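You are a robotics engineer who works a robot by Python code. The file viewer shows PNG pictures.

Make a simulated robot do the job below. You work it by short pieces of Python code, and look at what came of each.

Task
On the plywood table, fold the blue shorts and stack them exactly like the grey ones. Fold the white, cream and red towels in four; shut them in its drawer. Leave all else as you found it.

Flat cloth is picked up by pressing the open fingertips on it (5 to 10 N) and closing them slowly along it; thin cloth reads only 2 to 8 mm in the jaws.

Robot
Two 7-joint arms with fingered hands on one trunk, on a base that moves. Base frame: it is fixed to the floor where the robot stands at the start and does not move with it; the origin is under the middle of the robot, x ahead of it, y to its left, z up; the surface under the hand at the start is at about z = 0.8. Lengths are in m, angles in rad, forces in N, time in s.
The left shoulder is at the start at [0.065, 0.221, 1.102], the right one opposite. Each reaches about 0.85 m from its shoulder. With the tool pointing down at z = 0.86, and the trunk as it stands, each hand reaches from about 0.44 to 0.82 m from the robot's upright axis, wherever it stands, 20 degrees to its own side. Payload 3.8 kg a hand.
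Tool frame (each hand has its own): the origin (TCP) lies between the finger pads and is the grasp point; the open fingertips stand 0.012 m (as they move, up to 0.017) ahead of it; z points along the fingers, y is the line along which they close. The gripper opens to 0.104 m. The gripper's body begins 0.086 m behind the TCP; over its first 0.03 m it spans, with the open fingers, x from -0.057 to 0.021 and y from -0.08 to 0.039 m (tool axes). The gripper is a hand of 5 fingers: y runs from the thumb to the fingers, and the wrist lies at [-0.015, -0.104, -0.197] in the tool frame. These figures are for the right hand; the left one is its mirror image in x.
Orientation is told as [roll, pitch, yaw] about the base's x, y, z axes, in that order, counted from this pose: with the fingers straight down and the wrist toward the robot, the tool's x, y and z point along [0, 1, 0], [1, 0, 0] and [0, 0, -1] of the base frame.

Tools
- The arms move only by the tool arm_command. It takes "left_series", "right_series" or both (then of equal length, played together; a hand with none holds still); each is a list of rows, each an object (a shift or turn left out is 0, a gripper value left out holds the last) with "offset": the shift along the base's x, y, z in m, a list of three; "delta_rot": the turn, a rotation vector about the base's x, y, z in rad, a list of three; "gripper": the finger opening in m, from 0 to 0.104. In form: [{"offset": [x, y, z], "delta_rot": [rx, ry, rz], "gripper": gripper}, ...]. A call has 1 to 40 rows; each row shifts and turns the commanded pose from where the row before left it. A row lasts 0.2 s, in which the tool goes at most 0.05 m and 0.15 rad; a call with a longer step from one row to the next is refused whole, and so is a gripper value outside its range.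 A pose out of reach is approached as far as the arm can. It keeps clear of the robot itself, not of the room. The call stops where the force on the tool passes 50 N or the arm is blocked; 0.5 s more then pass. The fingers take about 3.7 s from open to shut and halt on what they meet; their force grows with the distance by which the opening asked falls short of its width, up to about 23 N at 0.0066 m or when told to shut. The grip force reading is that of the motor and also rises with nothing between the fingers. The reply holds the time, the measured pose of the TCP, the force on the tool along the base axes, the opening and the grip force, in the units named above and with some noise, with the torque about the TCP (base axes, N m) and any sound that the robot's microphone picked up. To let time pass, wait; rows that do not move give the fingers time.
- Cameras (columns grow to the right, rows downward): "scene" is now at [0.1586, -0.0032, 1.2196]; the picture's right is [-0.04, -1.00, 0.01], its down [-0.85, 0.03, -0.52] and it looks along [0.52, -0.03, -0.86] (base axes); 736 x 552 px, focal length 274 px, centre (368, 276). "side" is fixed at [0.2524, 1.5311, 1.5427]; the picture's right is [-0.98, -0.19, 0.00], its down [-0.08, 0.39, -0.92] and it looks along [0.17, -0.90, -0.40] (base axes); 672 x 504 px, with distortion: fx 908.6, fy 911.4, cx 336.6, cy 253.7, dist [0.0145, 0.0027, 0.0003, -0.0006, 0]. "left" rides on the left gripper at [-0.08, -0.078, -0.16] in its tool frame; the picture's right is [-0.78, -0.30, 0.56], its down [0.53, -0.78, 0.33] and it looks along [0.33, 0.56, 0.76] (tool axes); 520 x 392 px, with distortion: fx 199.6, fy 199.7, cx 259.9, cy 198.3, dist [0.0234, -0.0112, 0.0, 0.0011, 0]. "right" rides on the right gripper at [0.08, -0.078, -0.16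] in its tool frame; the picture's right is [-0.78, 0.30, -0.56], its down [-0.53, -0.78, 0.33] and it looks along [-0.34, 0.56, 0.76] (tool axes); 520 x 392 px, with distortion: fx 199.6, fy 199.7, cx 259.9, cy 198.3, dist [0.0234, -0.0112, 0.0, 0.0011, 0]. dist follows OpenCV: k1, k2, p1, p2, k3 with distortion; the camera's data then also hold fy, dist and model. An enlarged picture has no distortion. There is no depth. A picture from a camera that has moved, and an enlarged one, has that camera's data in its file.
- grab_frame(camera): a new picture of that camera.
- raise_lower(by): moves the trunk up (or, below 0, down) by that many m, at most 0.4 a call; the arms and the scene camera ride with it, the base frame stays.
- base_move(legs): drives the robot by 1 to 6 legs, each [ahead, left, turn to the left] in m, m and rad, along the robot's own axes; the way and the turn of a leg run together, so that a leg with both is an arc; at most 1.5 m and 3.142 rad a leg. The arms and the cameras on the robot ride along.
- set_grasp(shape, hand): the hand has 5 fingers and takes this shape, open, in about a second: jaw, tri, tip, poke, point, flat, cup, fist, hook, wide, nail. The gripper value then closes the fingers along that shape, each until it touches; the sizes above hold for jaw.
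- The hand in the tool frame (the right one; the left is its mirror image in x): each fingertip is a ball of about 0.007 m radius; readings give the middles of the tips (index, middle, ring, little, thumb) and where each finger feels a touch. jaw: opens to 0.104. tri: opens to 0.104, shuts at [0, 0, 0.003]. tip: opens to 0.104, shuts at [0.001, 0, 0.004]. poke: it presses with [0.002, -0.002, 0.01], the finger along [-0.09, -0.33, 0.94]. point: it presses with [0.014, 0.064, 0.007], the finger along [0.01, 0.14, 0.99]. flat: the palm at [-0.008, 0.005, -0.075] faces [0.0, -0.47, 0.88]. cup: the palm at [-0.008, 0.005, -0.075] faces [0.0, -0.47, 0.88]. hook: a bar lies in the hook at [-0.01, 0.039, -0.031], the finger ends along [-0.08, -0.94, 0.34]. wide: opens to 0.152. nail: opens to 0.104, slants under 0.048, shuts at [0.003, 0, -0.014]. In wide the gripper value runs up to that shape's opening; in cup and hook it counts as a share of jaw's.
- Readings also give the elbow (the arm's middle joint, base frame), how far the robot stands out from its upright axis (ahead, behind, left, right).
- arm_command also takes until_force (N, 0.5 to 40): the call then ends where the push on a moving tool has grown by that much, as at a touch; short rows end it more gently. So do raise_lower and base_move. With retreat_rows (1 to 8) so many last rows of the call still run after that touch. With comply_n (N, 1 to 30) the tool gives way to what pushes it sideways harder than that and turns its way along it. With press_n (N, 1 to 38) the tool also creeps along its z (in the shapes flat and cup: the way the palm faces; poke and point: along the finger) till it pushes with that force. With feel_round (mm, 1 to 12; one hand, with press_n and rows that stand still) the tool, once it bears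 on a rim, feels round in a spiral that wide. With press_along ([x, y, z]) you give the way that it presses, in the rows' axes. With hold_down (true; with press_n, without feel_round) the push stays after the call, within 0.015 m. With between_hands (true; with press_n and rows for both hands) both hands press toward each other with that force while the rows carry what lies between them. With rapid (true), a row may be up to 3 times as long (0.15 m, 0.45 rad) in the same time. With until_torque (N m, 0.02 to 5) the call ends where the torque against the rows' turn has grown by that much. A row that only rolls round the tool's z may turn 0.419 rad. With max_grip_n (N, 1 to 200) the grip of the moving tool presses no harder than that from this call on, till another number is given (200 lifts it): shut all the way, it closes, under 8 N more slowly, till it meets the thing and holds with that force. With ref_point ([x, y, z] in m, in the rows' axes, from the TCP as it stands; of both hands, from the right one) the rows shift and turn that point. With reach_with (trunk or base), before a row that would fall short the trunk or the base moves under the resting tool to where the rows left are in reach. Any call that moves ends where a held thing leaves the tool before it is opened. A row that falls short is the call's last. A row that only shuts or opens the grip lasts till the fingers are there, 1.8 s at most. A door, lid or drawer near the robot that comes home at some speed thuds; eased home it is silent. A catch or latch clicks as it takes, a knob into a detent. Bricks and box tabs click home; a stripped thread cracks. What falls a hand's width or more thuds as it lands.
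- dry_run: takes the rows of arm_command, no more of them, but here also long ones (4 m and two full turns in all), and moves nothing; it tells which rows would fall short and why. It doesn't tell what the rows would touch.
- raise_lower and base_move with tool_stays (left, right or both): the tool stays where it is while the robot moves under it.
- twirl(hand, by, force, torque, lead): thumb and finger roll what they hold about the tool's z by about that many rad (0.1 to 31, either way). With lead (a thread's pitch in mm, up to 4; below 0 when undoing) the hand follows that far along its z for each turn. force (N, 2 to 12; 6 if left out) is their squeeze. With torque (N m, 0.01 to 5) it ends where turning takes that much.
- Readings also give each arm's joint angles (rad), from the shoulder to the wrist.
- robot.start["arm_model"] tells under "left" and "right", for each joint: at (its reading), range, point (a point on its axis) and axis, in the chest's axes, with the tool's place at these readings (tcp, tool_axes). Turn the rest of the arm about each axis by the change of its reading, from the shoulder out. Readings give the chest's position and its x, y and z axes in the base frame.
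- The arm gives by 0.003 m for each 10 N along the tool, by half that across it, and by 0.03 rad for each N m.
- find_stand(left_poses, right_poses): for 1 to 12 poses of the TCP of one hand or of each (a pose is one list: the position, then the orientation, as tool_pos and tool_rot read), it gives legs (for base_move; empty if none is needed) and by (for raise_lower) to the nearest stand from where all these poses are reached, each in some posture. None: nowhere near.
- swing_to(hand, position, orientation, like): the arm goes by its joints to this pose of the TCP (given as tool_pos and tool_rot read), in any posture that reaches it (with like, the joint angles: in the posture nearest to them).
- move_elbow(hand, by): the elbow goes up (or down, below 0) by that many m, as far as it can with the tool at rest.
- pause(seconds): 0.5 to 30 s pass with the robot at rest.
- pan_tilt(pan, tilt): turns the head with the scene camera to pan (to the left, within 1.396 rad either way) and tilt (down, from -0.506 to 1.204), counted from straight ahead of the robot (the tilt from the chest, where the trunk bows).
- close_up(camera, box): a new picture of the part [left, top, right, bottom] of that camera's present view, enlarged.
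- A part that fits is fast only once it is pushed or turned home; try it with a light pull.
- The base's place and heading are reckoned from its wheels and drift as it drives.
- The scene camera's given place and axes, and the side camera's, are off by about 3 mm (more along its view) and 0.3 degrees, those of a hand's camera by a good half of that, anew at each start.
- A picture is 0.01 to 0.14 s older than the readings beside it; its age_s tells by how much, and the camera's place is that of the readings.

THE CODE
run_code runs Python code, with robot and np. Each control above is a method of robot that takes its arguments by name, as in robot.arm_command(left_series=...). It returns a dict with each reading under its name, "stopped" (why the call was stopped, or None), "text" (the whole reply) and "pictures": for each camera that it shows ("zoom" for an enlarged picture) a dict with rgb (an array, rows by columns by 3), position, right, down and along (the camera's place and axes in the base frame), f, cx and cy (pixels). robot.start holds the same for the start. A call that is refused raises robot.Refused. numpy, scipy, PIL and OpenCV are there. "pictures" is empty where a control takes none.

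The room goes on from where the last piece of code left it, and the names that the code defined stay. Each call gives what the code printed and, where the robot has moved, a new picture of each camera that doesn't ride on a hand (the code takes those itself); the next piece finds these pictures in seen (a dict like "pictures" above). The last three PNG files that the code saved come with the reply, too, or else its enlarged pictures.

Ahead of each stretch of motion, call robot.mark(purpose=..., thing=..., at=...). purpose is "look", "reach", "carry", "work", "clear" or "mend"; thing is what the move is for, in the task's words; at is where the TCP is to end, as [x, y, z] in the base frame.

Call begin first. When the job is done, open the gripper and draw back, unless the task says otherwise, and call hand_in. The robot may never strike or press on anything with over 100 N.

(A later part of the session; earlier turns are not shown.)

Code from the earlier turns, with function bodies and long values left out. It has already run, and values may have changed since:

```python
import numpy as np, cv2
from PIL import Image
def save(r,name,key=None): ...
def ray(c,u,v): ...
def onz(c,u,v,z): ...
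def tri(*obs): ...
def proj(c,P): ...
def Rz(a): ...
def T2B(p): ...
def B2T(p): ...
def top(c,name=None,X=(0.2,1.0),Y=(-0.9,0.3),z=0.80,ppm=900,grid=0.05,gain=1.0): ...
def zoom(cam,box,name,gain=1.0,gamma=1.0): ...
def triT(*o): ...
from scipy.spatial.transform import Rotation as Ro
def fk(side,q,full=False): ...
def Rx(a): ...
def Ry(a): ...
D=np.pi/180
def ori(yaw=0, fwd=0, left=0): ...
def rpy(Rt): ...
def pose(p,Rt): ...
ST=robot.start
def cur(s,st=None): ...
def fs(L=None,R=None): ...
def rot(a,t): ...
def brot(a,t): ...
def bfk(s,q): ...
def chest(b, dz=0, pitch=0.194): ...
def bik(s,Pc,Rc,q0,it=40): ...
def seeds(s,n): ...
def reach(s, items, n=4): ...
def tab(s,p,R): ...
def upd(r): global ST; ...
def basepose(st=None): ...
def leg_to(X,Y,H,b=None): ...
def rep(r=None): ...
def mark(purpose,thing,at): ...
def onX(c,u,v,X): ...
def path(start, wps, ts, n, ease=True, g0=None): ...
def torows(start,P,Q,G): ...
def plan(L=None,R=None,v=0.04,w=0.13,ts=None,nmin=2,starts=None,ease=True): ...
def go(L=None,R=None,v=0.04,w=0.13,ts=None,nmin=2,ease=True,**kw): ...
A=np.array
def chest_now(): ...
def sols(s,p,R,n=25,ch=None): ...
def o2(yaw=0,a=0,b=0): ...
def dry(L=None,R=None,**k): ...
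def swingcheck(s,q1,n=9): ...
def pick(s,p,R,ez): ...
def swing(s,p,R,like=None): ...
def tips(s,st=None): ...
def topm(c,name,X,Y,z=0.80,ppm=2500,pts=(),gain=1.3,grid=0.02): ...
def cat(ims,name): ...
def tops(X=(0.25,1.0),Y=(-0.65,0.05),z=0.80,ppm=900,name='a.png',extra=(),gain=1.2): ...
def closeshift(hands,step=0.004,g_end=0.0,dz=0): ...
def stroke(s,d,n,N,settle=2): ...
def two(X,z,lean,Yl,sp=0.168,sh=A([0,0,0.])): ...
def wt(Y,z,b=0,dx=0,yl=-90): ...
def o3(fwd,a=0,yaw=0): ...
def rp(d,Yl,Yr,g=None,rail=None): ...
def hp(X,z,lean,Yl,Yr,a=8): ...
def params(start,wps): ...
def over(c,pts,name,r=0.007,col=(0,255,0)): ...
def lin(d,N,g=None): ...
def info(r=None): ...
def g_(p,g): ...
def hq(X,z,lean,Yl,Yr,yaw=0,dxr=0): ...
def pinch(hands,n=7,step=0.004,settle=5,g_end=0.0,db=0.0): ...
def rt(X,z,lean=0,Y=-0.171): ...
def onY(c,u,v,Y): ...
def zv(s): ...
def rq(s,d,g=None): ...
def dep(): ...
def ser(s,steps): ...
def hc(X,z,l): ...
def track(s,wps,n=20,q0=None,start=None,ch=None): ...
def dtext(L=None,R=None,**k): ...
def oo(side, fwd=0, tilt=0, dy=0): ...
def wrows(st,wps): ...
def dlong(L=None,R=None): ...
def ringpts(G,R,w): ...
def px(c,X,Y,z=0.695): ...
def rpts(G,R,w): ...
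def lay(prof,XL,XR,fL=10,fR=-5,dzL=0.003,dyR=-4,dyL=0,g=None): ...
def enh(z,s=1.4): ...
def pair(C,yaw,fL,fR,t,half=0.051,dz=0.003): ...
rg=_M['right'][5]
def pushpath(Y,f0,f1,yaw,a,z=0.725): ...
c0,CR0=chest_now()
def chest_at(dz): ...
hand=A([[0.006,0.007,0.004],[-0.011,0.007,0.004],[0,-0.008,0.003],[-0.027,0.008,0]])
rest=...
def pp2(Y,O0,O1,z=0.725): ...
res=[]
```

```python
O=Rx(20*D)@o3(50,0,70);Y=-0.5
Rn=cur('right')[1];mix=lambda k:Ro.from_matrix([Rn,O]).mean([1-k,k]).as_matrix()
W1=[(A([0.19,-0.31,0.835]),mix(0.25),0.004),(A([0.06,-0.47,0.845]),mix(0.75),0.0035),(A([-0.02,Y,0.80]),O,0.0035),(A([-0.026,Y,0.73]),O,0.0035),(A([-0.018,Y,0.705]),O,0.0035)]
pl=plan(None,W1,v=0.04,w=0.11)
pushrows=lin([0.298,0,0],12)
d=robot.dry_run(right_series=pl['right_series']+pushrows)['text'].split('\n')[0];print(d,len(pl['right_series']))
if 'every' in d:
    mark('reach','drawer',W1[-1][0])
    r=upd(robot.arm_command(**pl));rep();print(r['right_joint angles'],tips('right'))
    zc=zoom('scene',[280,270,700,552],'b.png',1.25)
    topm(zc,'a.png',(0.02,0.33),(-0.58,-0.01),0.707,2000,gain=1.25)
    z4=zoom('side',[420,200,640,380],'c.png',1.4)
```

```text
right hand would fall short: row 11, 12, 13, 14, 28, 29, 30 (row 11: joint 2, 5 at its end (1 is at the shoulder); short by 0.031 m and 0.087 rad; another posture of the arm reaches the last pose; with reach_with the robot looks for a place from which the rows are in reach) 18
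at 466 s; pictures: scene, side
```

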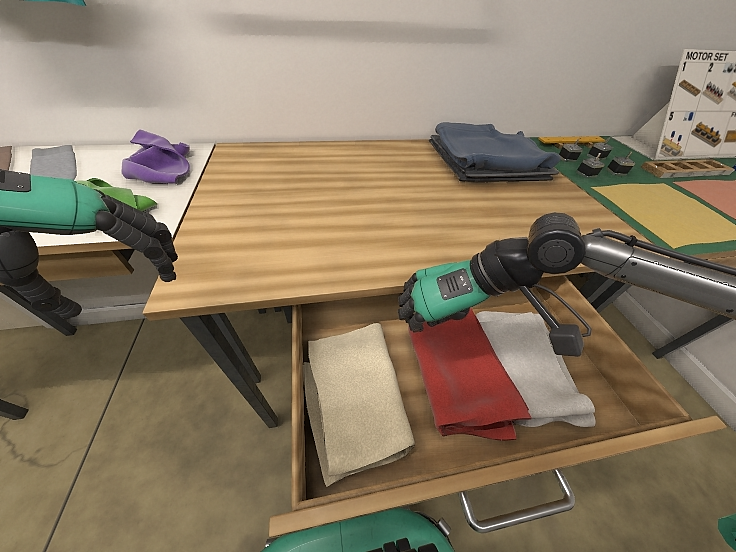

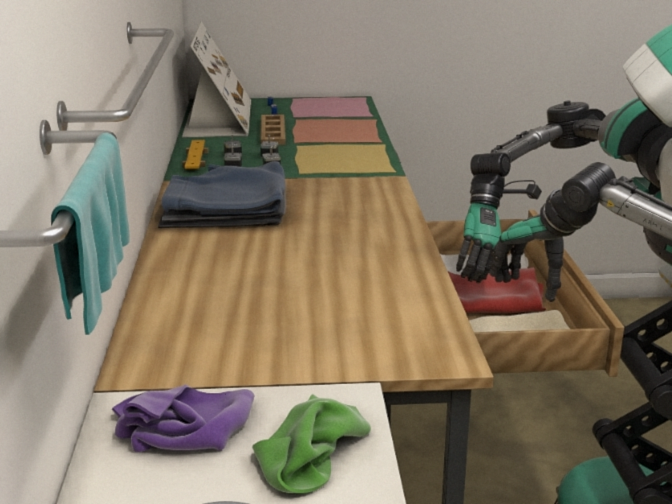

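```python
B=0.26
for Y,f,yaw,t in [(-0.45,45,0,0),(-0.45,42,25,0),(-0.45,45,45,0),(-0.45,48,70,0),(-0.45,50,70,-15)]:
    O=Rx(-t*D)@o3(f,0,yaw)
    Rn=cur('right')[1]
    W=[(A([0.228,-0.31,0.825]),Ro.from_matrix([Rn,O]).mean([0.7,0.3]).as_matrix()),(A([B-0.03,Y,0.83]),O),(A([B-0.028,Y,0.73]),O),(A([B-0.018,Y,0.71]),O)]
    pl=plan(None,W,v=0.045,w=0.13)
    d=robot.dry_run(right_series=pl['right_series']+lin([0.31,0,0],10))['text'].split('\n')[0]
    tr=track('right',W+[(A([B+0.29,Y,0.71]),O)],24);q=A([x[0] for x in tr])
    print(Y,f,yaw,t,len(pl['right_series']),d[:160]);print('   tips',(hand@O.T)[:,0].round(3),'rest',(rest@O.T)[:,0].max().round(3),'err',round(max(x[1] for x in tr),4),'q6',q[::4,5].round(2),'q5',q[::4,4].round(1),'elbz',round(min(x[2][3][2] for x in tr),2))
```

```text
-0.45 45 0 0 20 every row is in reach
   tips [ 0.008  0.008 -0.004  0.006] rest 0.001 err 0.299 q6 [-0.86 -0.42 -0.21  0.09  0.01  0.22] q5 [1.7 2.2 2.6 2.7 2.6 2.5] elbz 0.84
-0.45 42 25 0 16 every row is in reach
   tips [ 0.006  0.011 -0.003  0.014] rest 0.012 err 0.4393 q6 [-0.87 -0.47 -0.32 -0.19 -0.13 -0.03] q5 [1.7 2.2 2.6 2.7 2.8 2.8] elbz 0.91
-0.45 45 45 0 13 every row is in reach
   tips [ 0.003  0.012 -0.002  0.017] rest 0.018 err 0.38 q6 [-0.87 -0.49 -0.44 -0.4  -0.31 -0.19] q5 [1.7 2.2 2.7 2.8 2.8 2.8] elbz 0.91
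-0.45 48 70 0 12 every row is in reach
   tips [0.001 0.011 0.    0.019] rest 0.02 err 0.1145 q6 [-0.89 -0.59 -0.59 -0.52 -0.43 -0.6 ] q5 [1.7 2.2 2.8 2.8 2.8 2.6] elbz 0.91
-0.45 50 70 -15 12 right hand would fall short: row 22 (row 22: the arm is stretched; short by 0.003 m and 0.0 rad; the last pose is in reach with the trunk moved by -0.1 m; with 
   tips [0.001 0.011 0.001 0.018] rest 0.018 err 0.2258 q6 [-0.87 -0.56 -0.73 -0.77 -0.67 -0.78] q5 [1.7 2.4 2.8 2.8 2.8 2.8] elbz 0.9
at 466 s; pictures: scene, side
```

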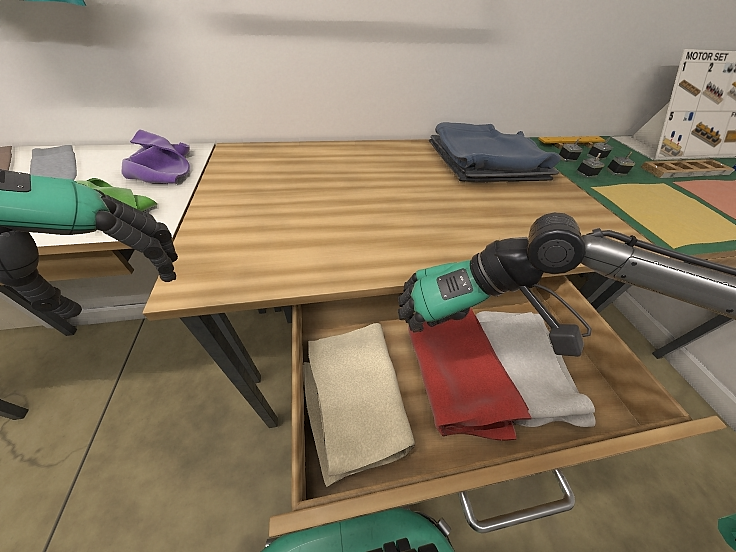

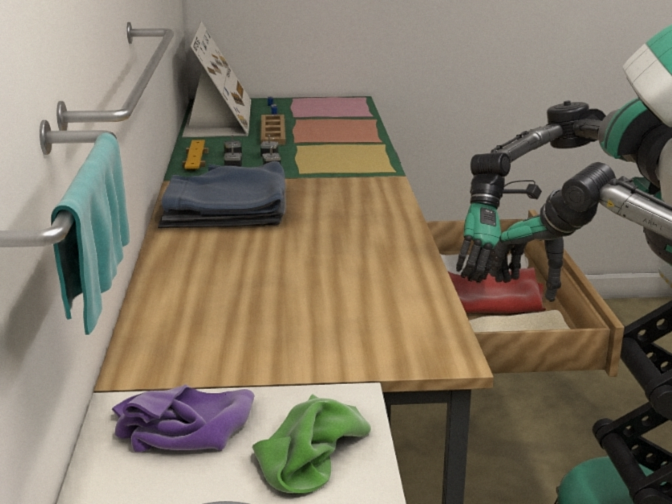

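```python
B=0.25;Y=-0.48;O=o3(36,0,5);Rn=cur('right')[1]
W=[(A([0.232,-0.31,0.822]),Ro.from_matrix([Rn,O]).mean([0.72,0.28]).as_matrix()),(A([B-0.02,Y,0.825]),O)]
pl=plan(None,W,v=0.045,w=0.13)
rest_rows=lin([0,0,-0.10],3)+lin([0.012,0,-0.008],1)+lin([0.305,0,0],10)
d=robot.dry_run(right_series=pl['right_series']+rest_rows)['text'].split('\n')[0];print(d,len(pl['right_series']))
print((hand@O.T)[:,0].round(3),(rest@O.T)[:,0].round(3))
if 'every' in d:
    mark('reach','drawer',[-0.01,Y,0.717])
    r=upd(robot.arm_command(**pl));rep();print(r['right_joint angles'])
    zc=zoom('scene',[280,270,700,552],'b.png',1.25)
    topm(zc,'a.png',(0.02,0.33),(-0.58,-0.01),0.707,2000,gain=1.25)
    rc=robot.grab_frame(camera='right')['pictures']['right'];Image.fromarray(np.clip(rc['rgb']*1.3,0,255).astype(np.uint8)).resize((1040,784),Image.LANCZOS).save('c.png')
```

```text
every row is in reach 15
[ 0.008  0.009 -0.005  0.008] [ 0.004  0.    -0.02   0.004  0.006 -0.004 -0.001 -0.024]
t 469.2 stopped None base [-0.197 -0.059  0.007]
left [0.2396 0.13   0.9244] rpyT [ -0.   -0.1 -62.2] F [-0.3  0.1 -0.4] w 0.0706 g 0.0 elb [-0.03  0.45  1.05]
right [ 0.2301 -0.4798  0.8239] rpyT [ -3.8 -35.7   6.4] F [-0.4  0.5  0.2] w 0.0086 g 0.1 elb [-0.28 -0.52  1.04]
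[1.778, 2.295, -1.939, 2.389, 2.548, 0.079, -1.295]
at 469 s; pictures: scene, side, b.png, a.png, c.png
```

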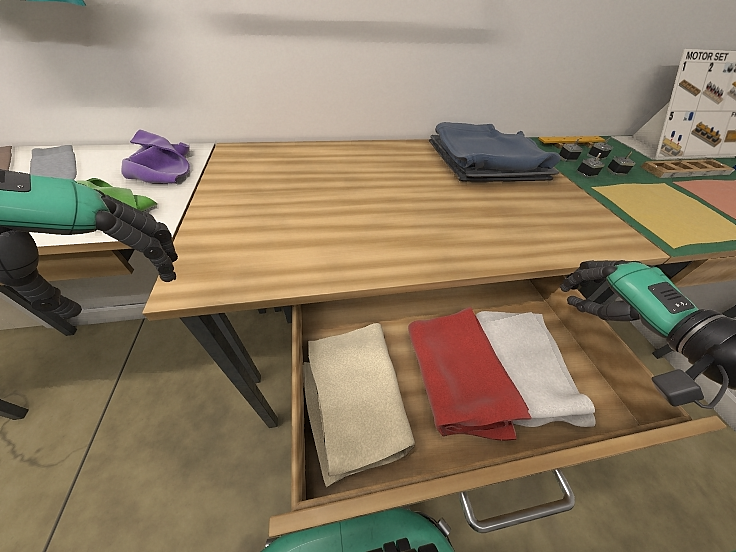

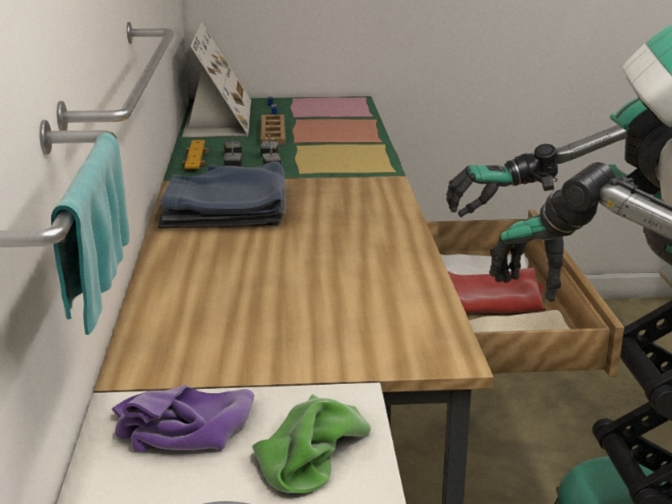

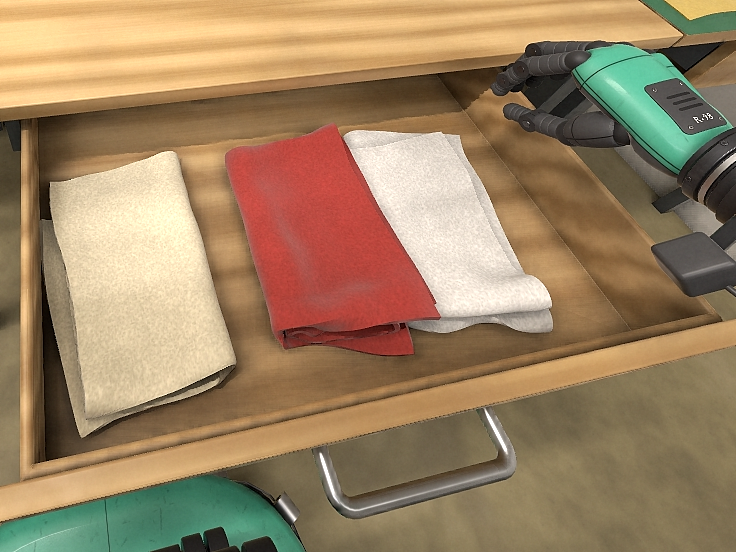

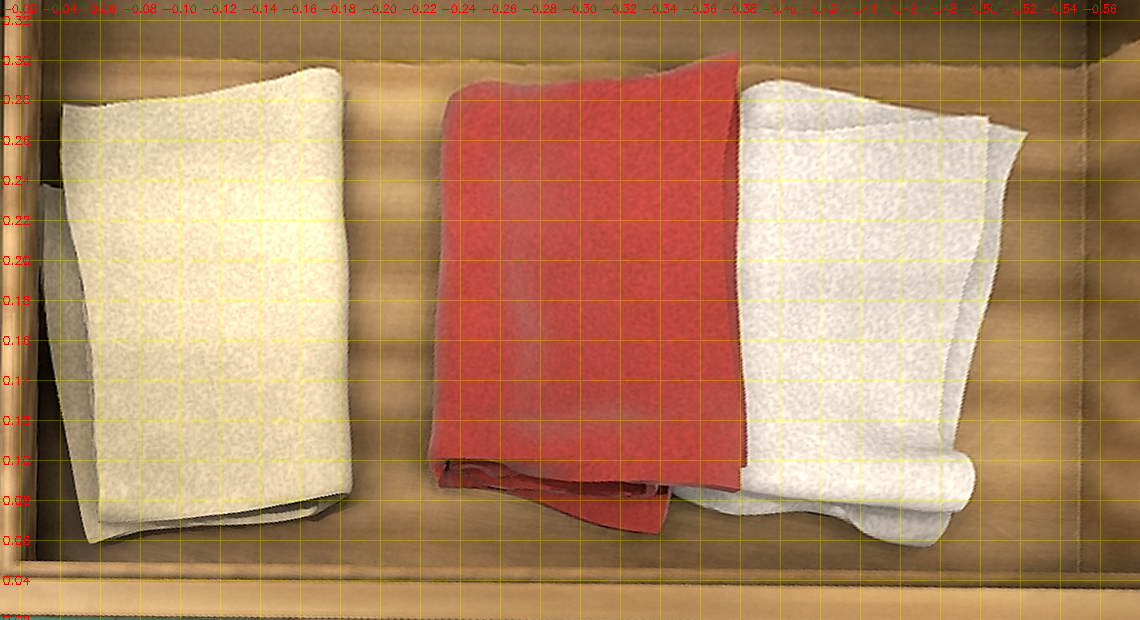

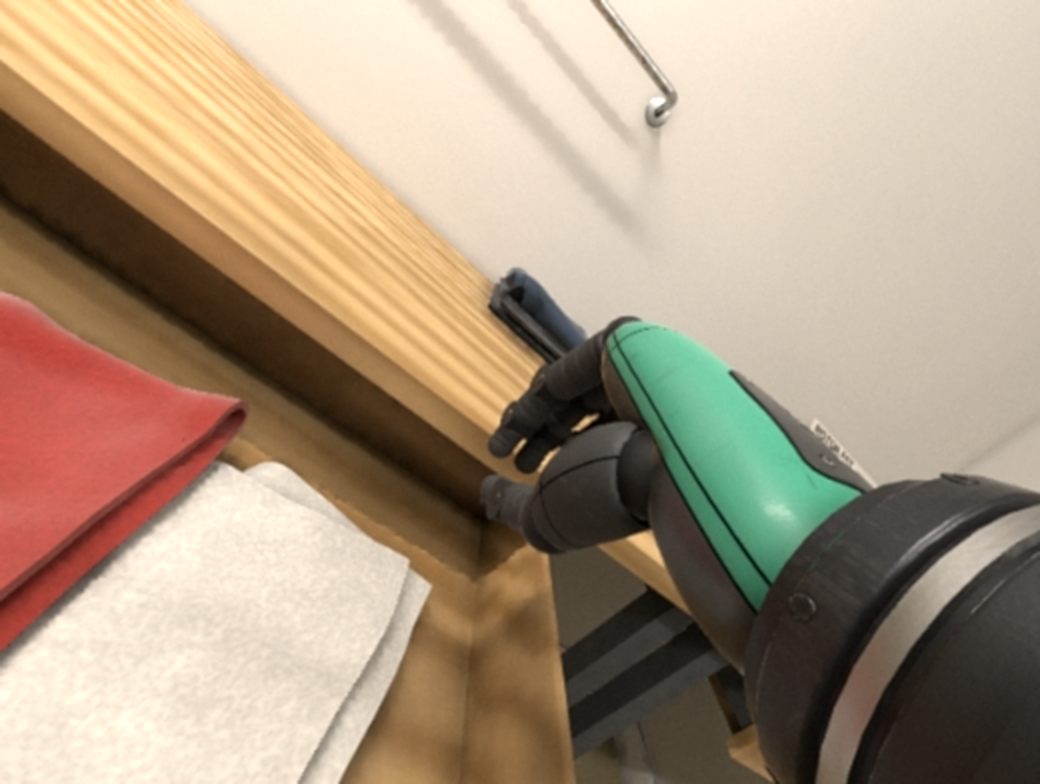

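```python
zoom('scene',[410,100,590,200],'a.png',1.5,0.85)
zoom('side',[140,140,310,250],'b.png',1.5,0.85)
mark('reach','drawer',[-0.01,Y,0.717])
r=upd(robot.base_move(legs=[[-0.25,0,0]]));rep();print(r['text'][-300:])
sc=robot.grab_frame(camera='scene')['pictures']['scene'];rc=robot.grab_frame(camera='right')['pictures']['right']
cat([topm(c,None,(-0.10,0.16),(-0.66,-0.20),0.768,1400,tips('right'),gain=1.2) for c in (sc,rc)],'c.png')
```

```text
t 471.7 stopped None base [-0.447 -0.058 -0.001]
left [-0.0111  0.1293  0.9245] rpyT [  0.   -0.1 -62.4] F [-0.1  0.  -0.2] w 0.0706 g 0.1 elb [-0.28  0.45  1.05]
right [-0.0234 -0.4807  0.8241] rpyT [ -3.9 -35.7   5.8] F [-0.5  0.2  0.2] w 0.0086 g 0.0 elb [-0.53 -0.52  1.04]
travel left (down, up): [-0.127, 0.33]
robot x, y, heading: [-0.4178, -0.1692, 0.254]
stands out: [0.51, 0.36, 0.57, 0.52]
chest position: [-0.3686, -0.156, 1.0452]
chest axes: [[0.9292, 0.2408, -0.2803], [-0.2509, 0.968, 0.0], [0.2713, 0.0703, 0.9599]]
head pan, tilt: [-0.202, 0.55]
stops so far: 1
at 472 s; pictures: scene, side, a.png, b.png, c.png
```

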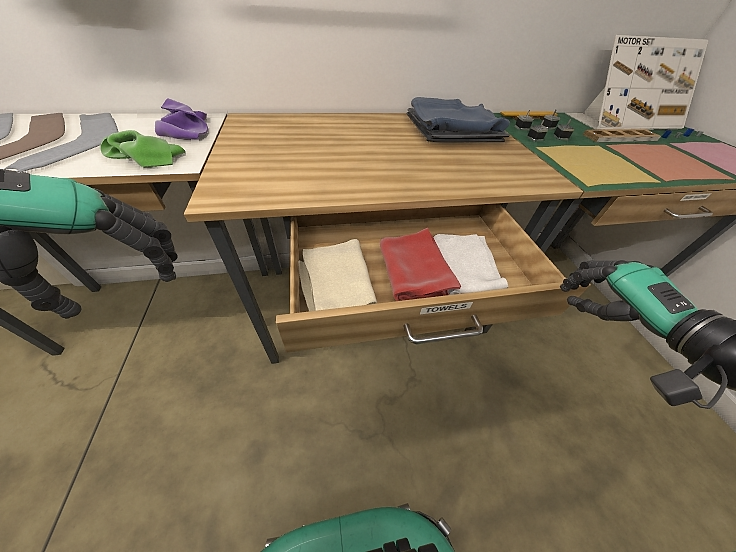

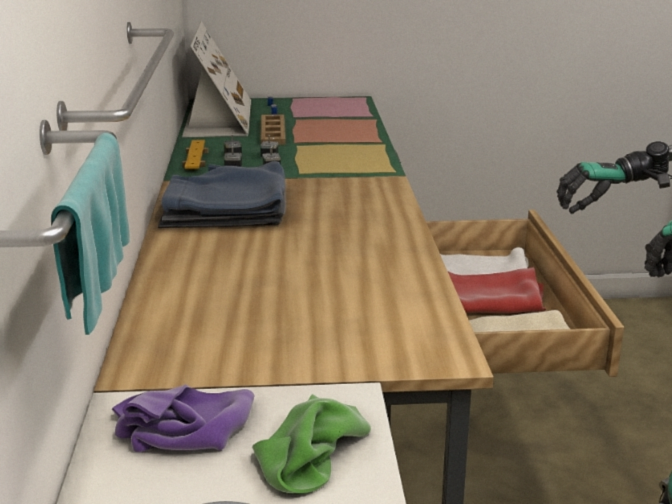

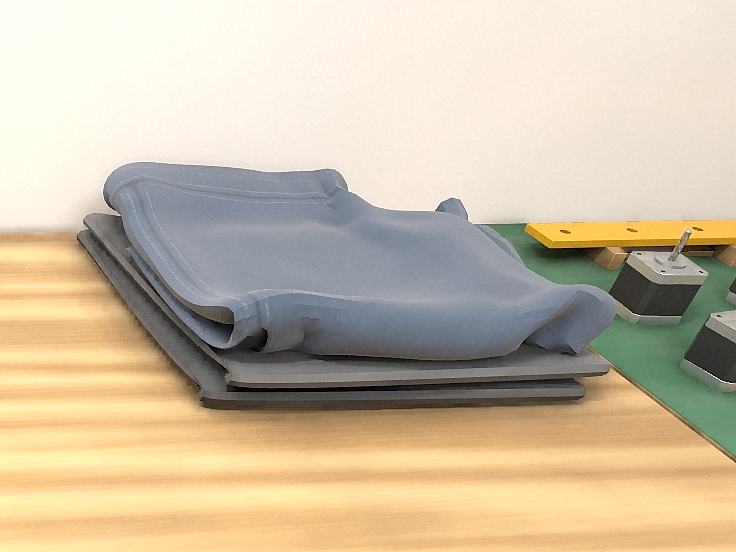

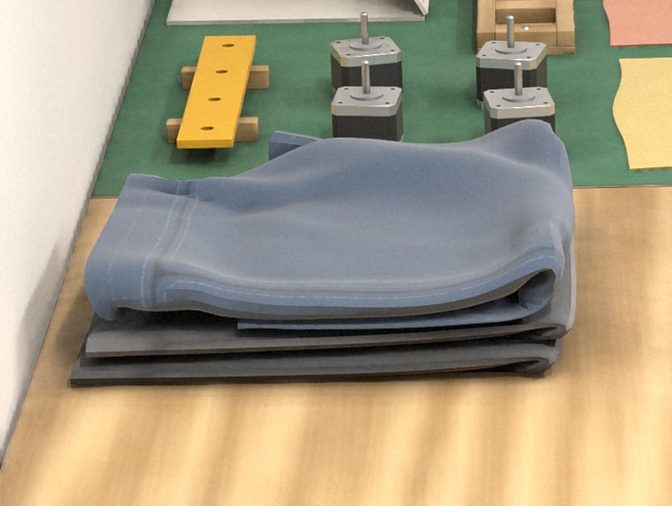

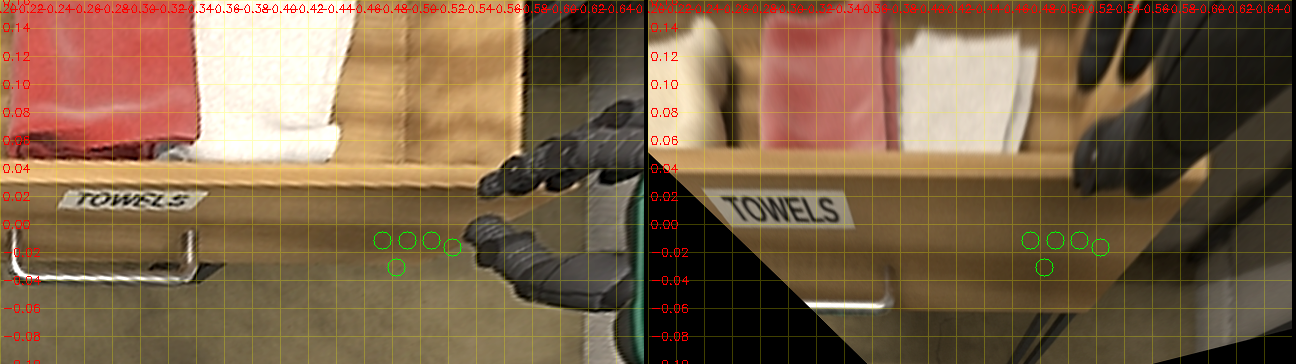

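```python
O=cur('right')[1];Y=-0.475
W=[(A([-0.02,-0.478,0.77]),O),(A([-0.008,Y,0.725]),O),(A([0.008,Y,0.719]),O)]
pl=plan(None,W,v=0.03,ease=False)
prow=lin([0.008,0,0],1)+lin([0.012,0,0],1)+lin([0.216,0,0],12)+lin([0.024,0,0],2)
d=robot.dry_run(right_series=pl['right_series']+prow+lin([0.05,0,0],3))['text'].split('\n')[0];print(d)
if 'every' in d:
    mark('work','drawer',[0.298,Y,0.719])
    r=upd(robot.arm_command(right_series=pl['right_series']+prow));rep();print(r['right_joint angles'],tips('right'),r.get('sound'))
    print(r['text'][:200])
    zoom('side',[380,190,560,420],'a.png',1.4)
    zoom('scene',[170,170,620,330],'b.png',1.3)
```

```text
every row is in reach
t 476.3 stopped None base [-0.447 -0.058 -0.001]
left [-0.0129  0.1293  0.9255] rpyT [  0.1  -0.1 -62.4] F [-0.3  0.2 -0.2] w 0.0706 g 0.1 elb [-0.28  0.45  1.05]
right [ 0.2616 -0.4765  0.7181] rpyT [ -4.2 -35.8   5.9] F [-15.2   1.5  -0.6] w 0.0086 g 0.1 elb [-0.21 -0.53  1.  ]
[1.749, 1.103, -2.094, 1.346, 2.197, 0.351, -0.506] [[ 0.273 -0.469  0.721]
 [ 0.273 -0.486  0.721]
 [ 0.273 -0.504  0.727]
 [ 0.268 -0.519  0.739]
 [ 0.254 -0.479  0.709]] None
time_s: 476.3
left_tool_pos: [-0.0451, 0.1219, 0.9255]
left_tool_rot: [0.002, -0.001, -0.834]
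left_wrist_force: [-0.3, 0.1, -0.2]
left_wrist_torque: [-0.02, -0.03, 0.02]
left_grip_width: 0.0706
left_g
at 476 s; pictures: scene, side, a.png, b.png
```

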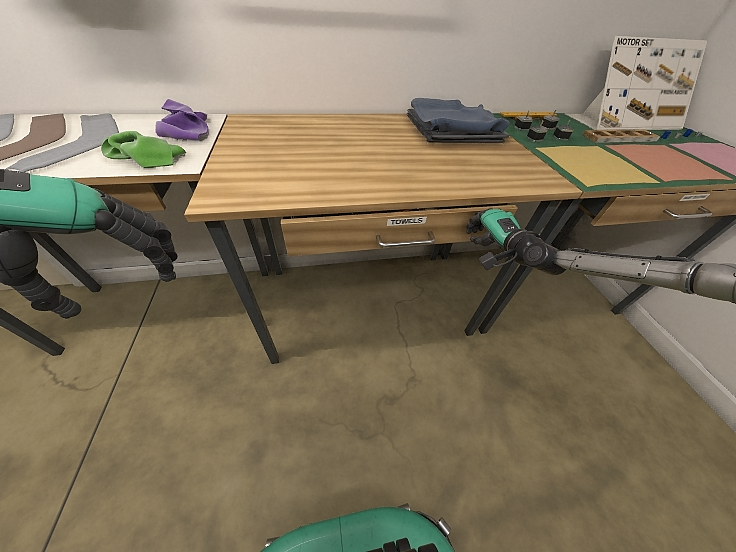

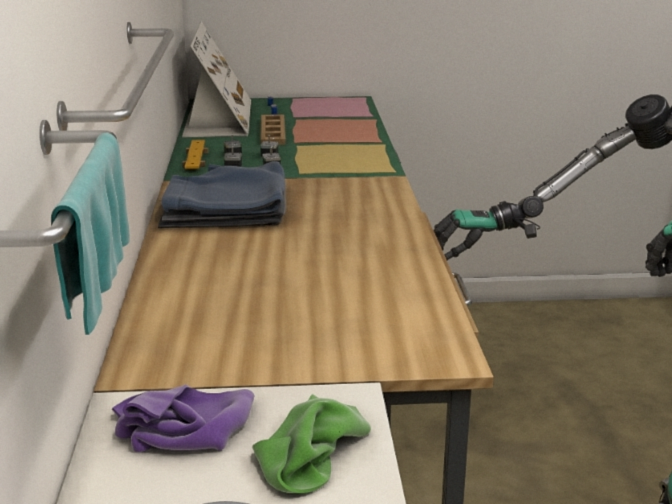

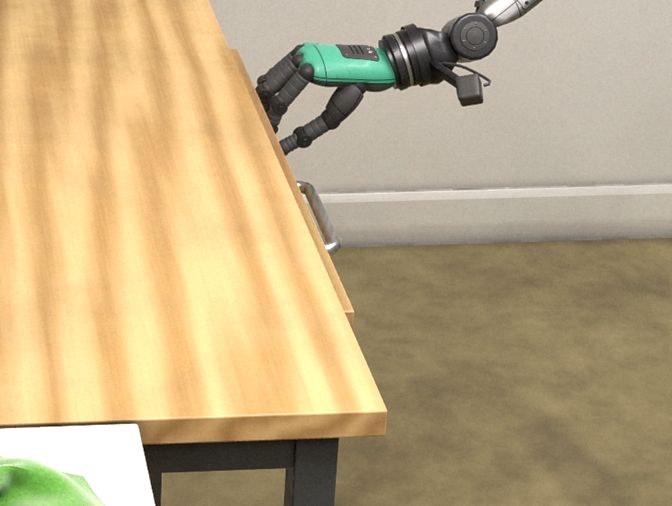

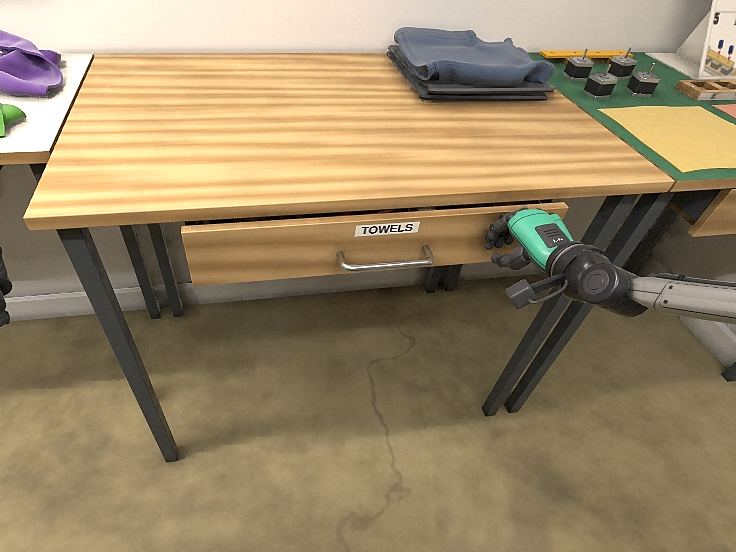

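```python
r=upd(robot.arm_command(right_series=lin([0.054,0,0],18),until_force=9));rep();print(tips('right'));print([l for l in r['text'].split('\n') if 'sound' in l.lower() or 'stop' in l.lower()])
zoom('side',[380,190,560,420],'a.png',1.4)
zoom('scene',[260,185,540,275],'b.png',1.3)
zoom('right',[0,60,400,360],'c.png',1.5)
```

```text
t 478.8 stopped stopped in row 10 (right hand): the force on the tool changed by as much as was asked; the commanded pose now lies on the row's line, as far along as the tool got base [-0.447 -0.058 -0.001]
left [-0.013   0.1296  0.9255] rpyT [  0.1  -0.2 -62.4] F [-0.3  0.1 -0.4] w 0.0706 g 0.0 elb [-0.28  0.45  1.05]
right [ 0.2822 -0.4779  0.7171] rpyT [ -4.8 -36.3   6.1] F [-16.9   3.4  -0.2] w 0.0086 g 0.0 elb [-0.19 -0.52  0.99]
[[ 0.293 -0.47   0.72 ]
 [ 0.295 -0.488  0.721]
 [ 0.293 -0.504  0.725]
 [ 0.288 -0.52   0.738]
 [ 0.275 -0.48   0.708]]
['stops so far: 1', "stopped in row 10 (right hand): the force on the tool changed by as much as was asked; the commanded pose now lies on the row's line, as far along as the tool got"]
at 479 s; pictures: scene, side, a.png, b.png, c.png
```

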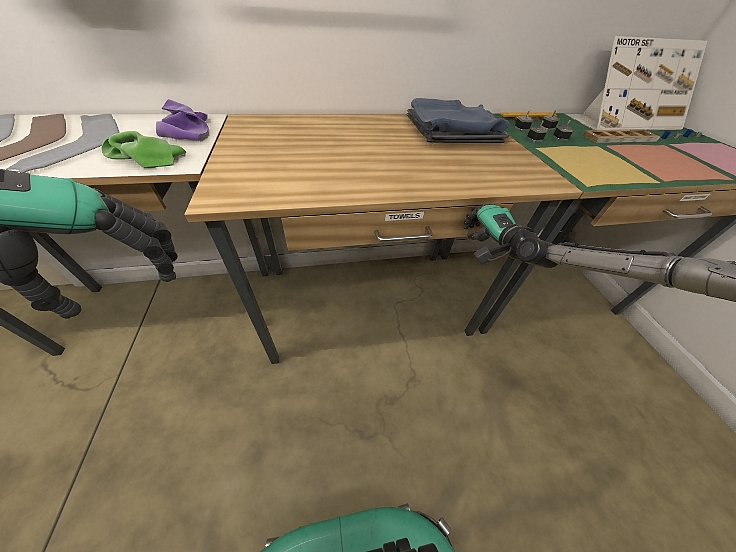

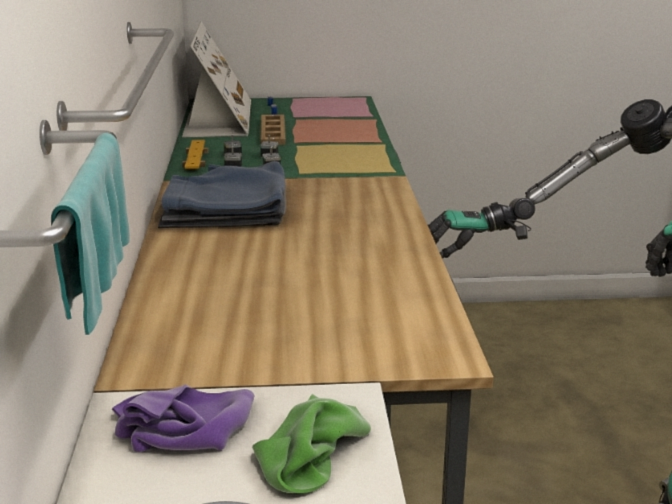

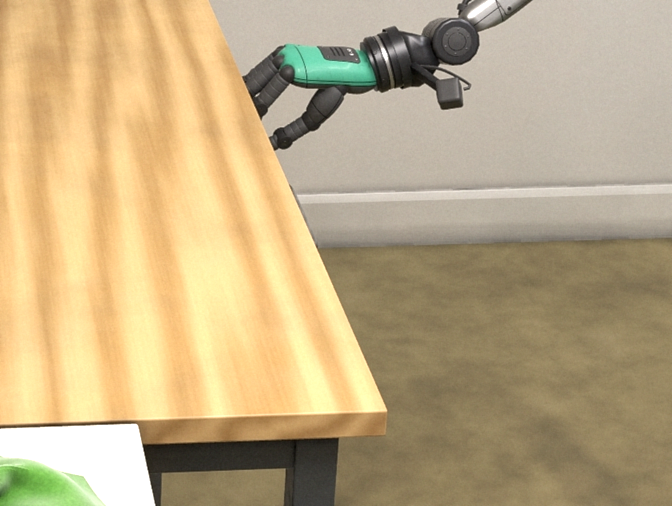

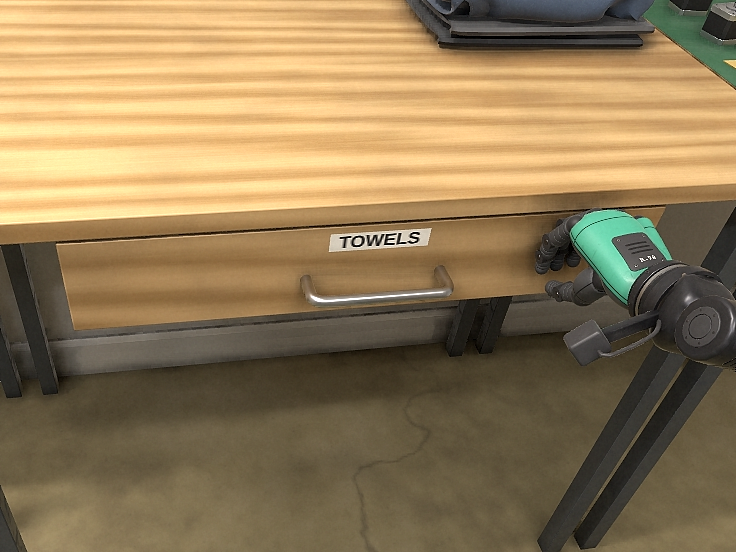

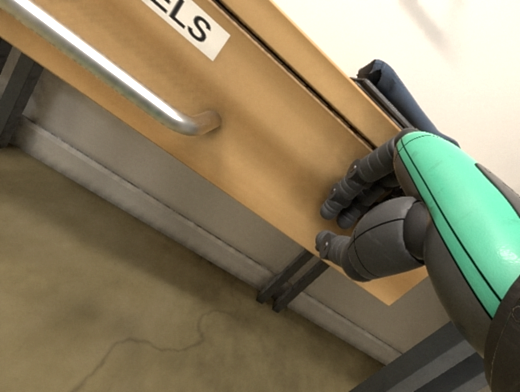

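```python
p,R=cur('right')
W=[(p+A([-0.045,0,0.008]),R,0.015),(A([0.12,-0.47,0.80]),o3(25,0,8),0.07),(A([0.04,-0.45,0.86]),o3(15,0,10),0.104)]
pl=plan(None,W,v=0.035,nmin=14)
d=robot.dry_run(**pl)['text'].split('\n')[0];print(d)
if 'every' not in d:
    W=[(p+A([-0.045,0,0.008]),R,0.015),(A([0.10,-0.48,0.76]),R,0.104)];pl=plan(None,W,v=0.035,nmin=14);d=robot.dry_run(**pl)['text'].split('\n')[0];print(d)
if 'every' in d:
    mark('clear','drawer',W[-1][0])
    r=upd(robot.arm_command(**pl));rep()
s0=robot.start['pictures']['side']['rgb'];s1=robot.grab_frame(camera='side')['pictures']['side']['rgb']
cat([s0,s1],'a.png')
cr=lambda s:cv2.resize(s[240:350,420:500],None,fx=6,fy=6,interpolation=cv2.INTER_CUBIC)
df=np.clip(np.abs(s0.astype(int)-s1.astype(int)).sum(2)*2,0,255).astype(np.uint8)[...,None].repeat(3,2)
cat([cr(s0),cr(s1),df],'b.png')
zoom('scene',[160,60,736,330],'c.png',1.2)
```

```text
right hand would fall short: row 7, 8, 9, 10, 11, 12, 13, 14 (row 7: joint 3, 5 at its end (1 is at the shoulder); short by 0.016 m and 0.035 rad; another posture of the arm reaches the last pose; with reach_with the robot looks for a place from which the rows are in reach)
every row is in reach
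t 482.6 stopped None base [-0.447 -0.058 -0.001]
left [-0.0116  0.1292  0.9246] rpyT [  0.   -0.1 -62.4] F [-0.1  0.  -0.2] w 0.0706 g 0.1 elb [-0.28  0.45  1.05]
right [ 0.1038 -0.48    0.7597] rpyT [ -4.4 -36.    5.9] F [-0.6  0.7  0.1] w 0.0991 g 0.1 elb [-0.37 -0.57  1.02]
at 483 s; pictures: scene, side, a.png, b.png, c.png
```

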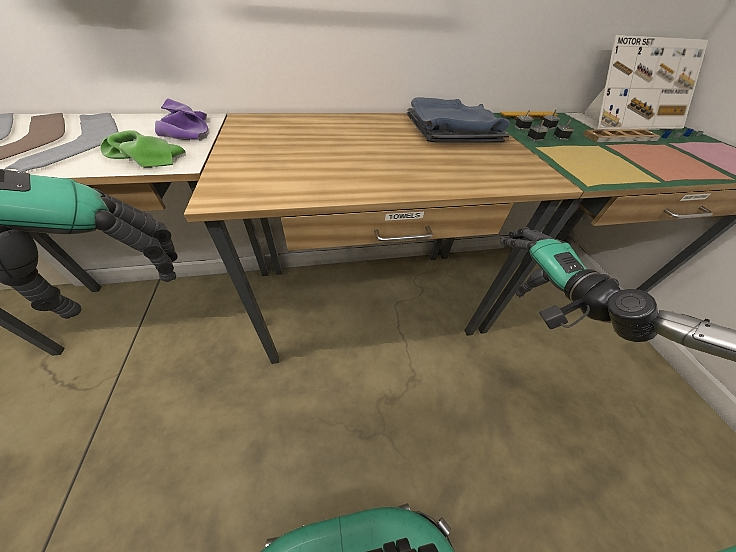

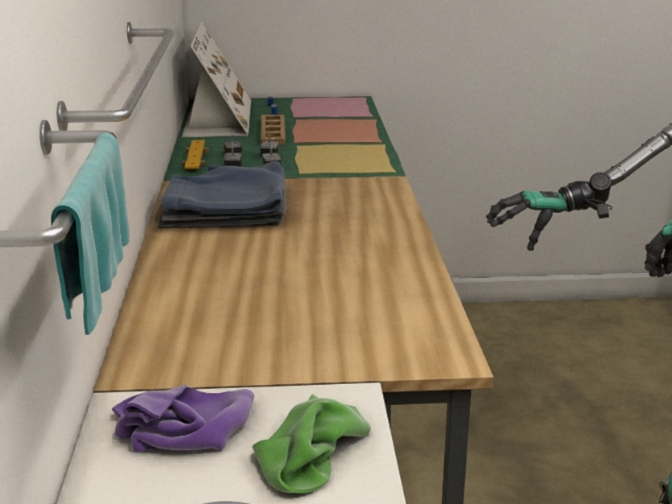

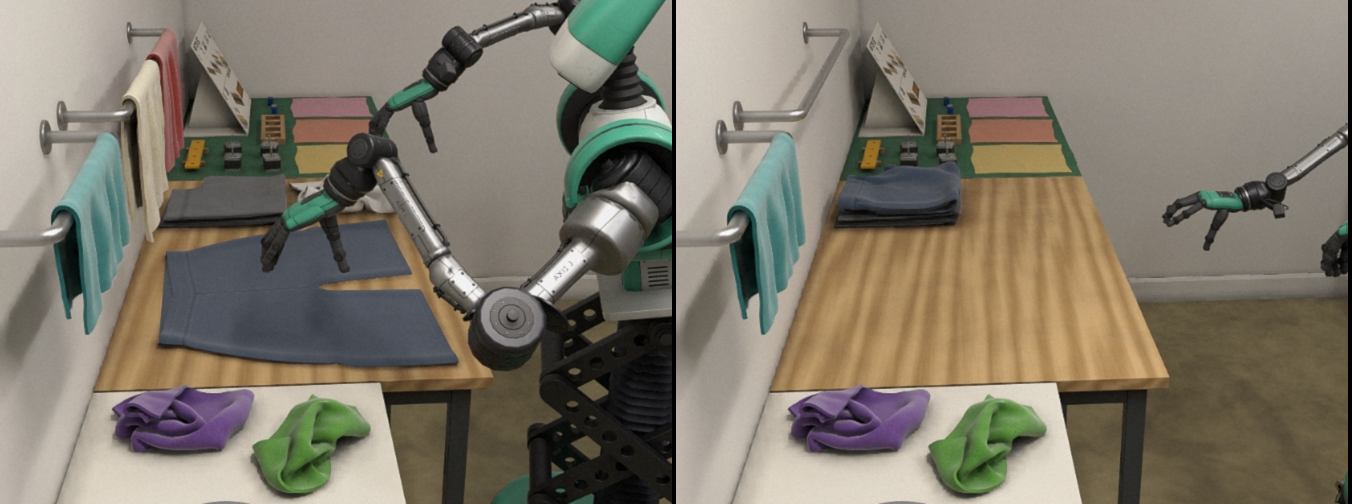

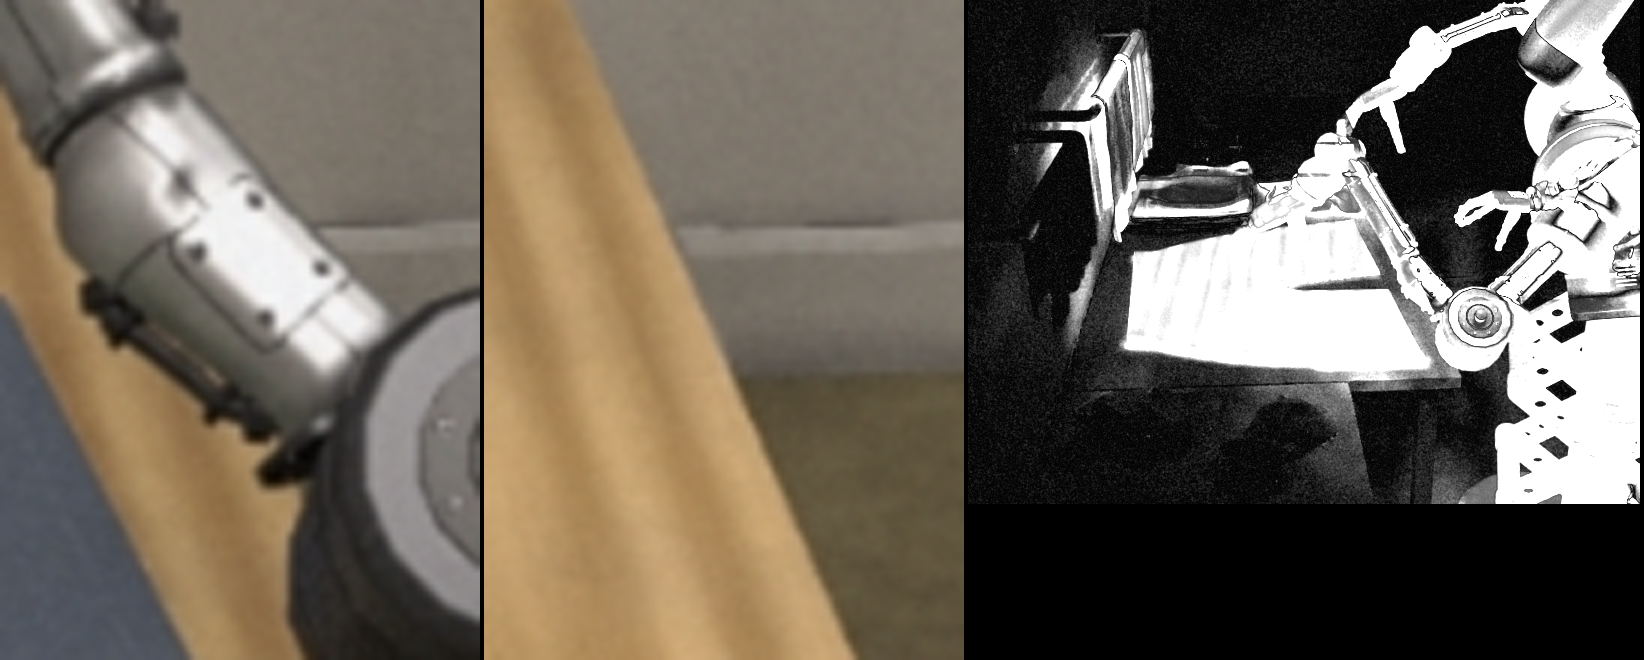

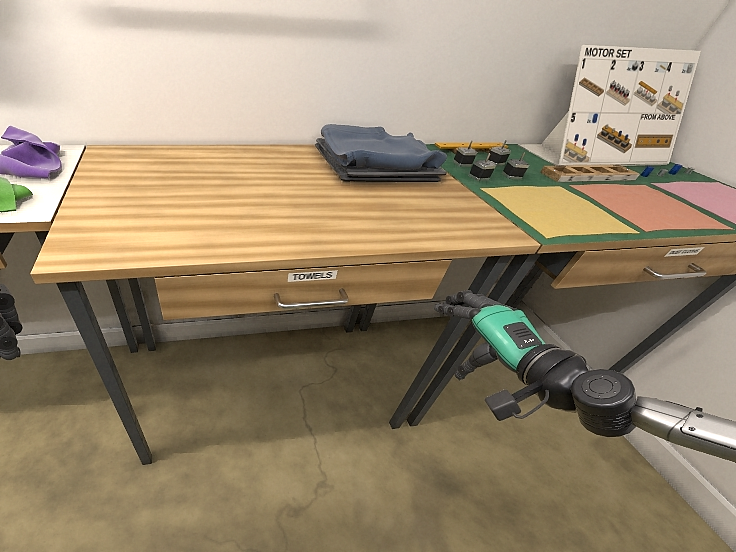

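```python
zoom('side',[152,155,296,240],'a.png',2.2,0.75)
zoom('scene',[400,85,520,155],'b.png',1.8,0.8)
s0=robot.start['pictures']['side']['rgb']
Image.fromarray((np.clip(cv2.resize(s0[165:240,152:296],None,fx=6,fy=6,interpolation=cv2.INTER_CUBIC)/255*2.4,0,1)**0.8*255).astype(np.uint8)).save('c.png')
```

```text
at 483 s; pictures: a.png, b.png, c.png
```

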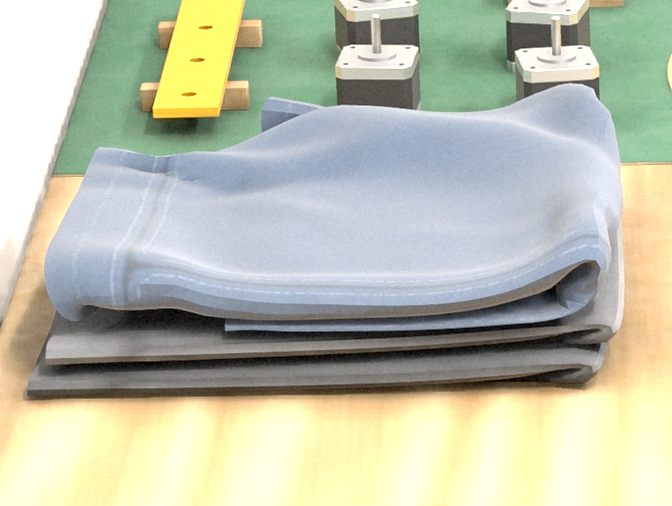

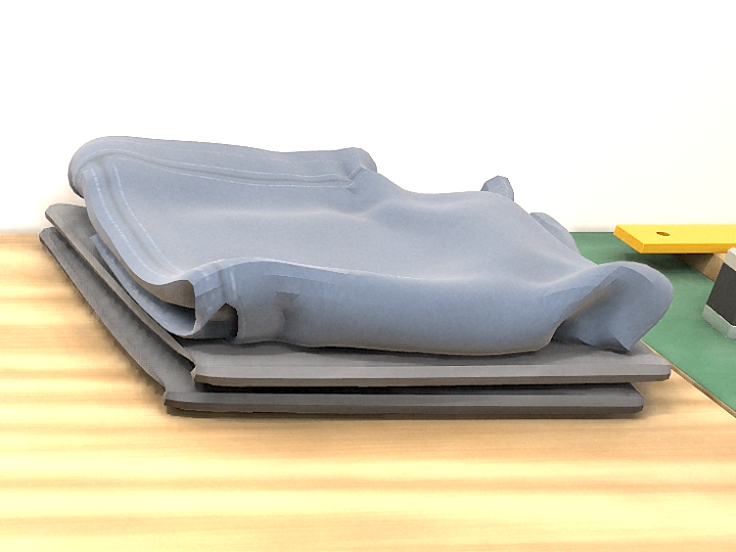

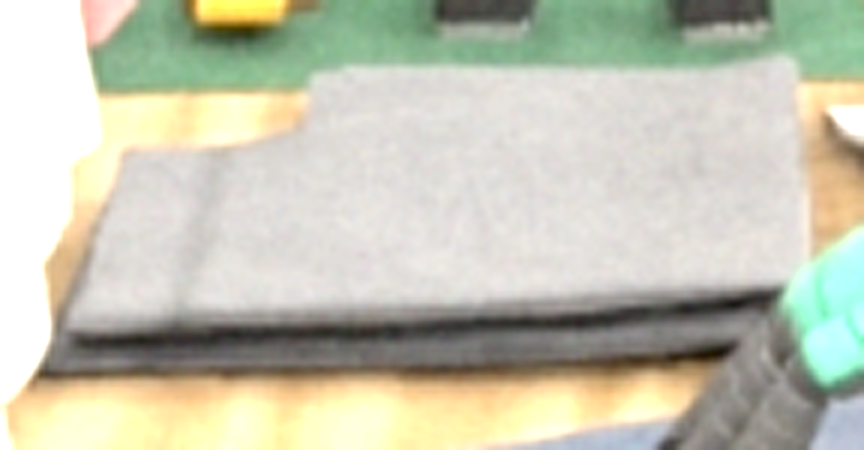

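Request:
hand_in()

```text
Handed in.
```

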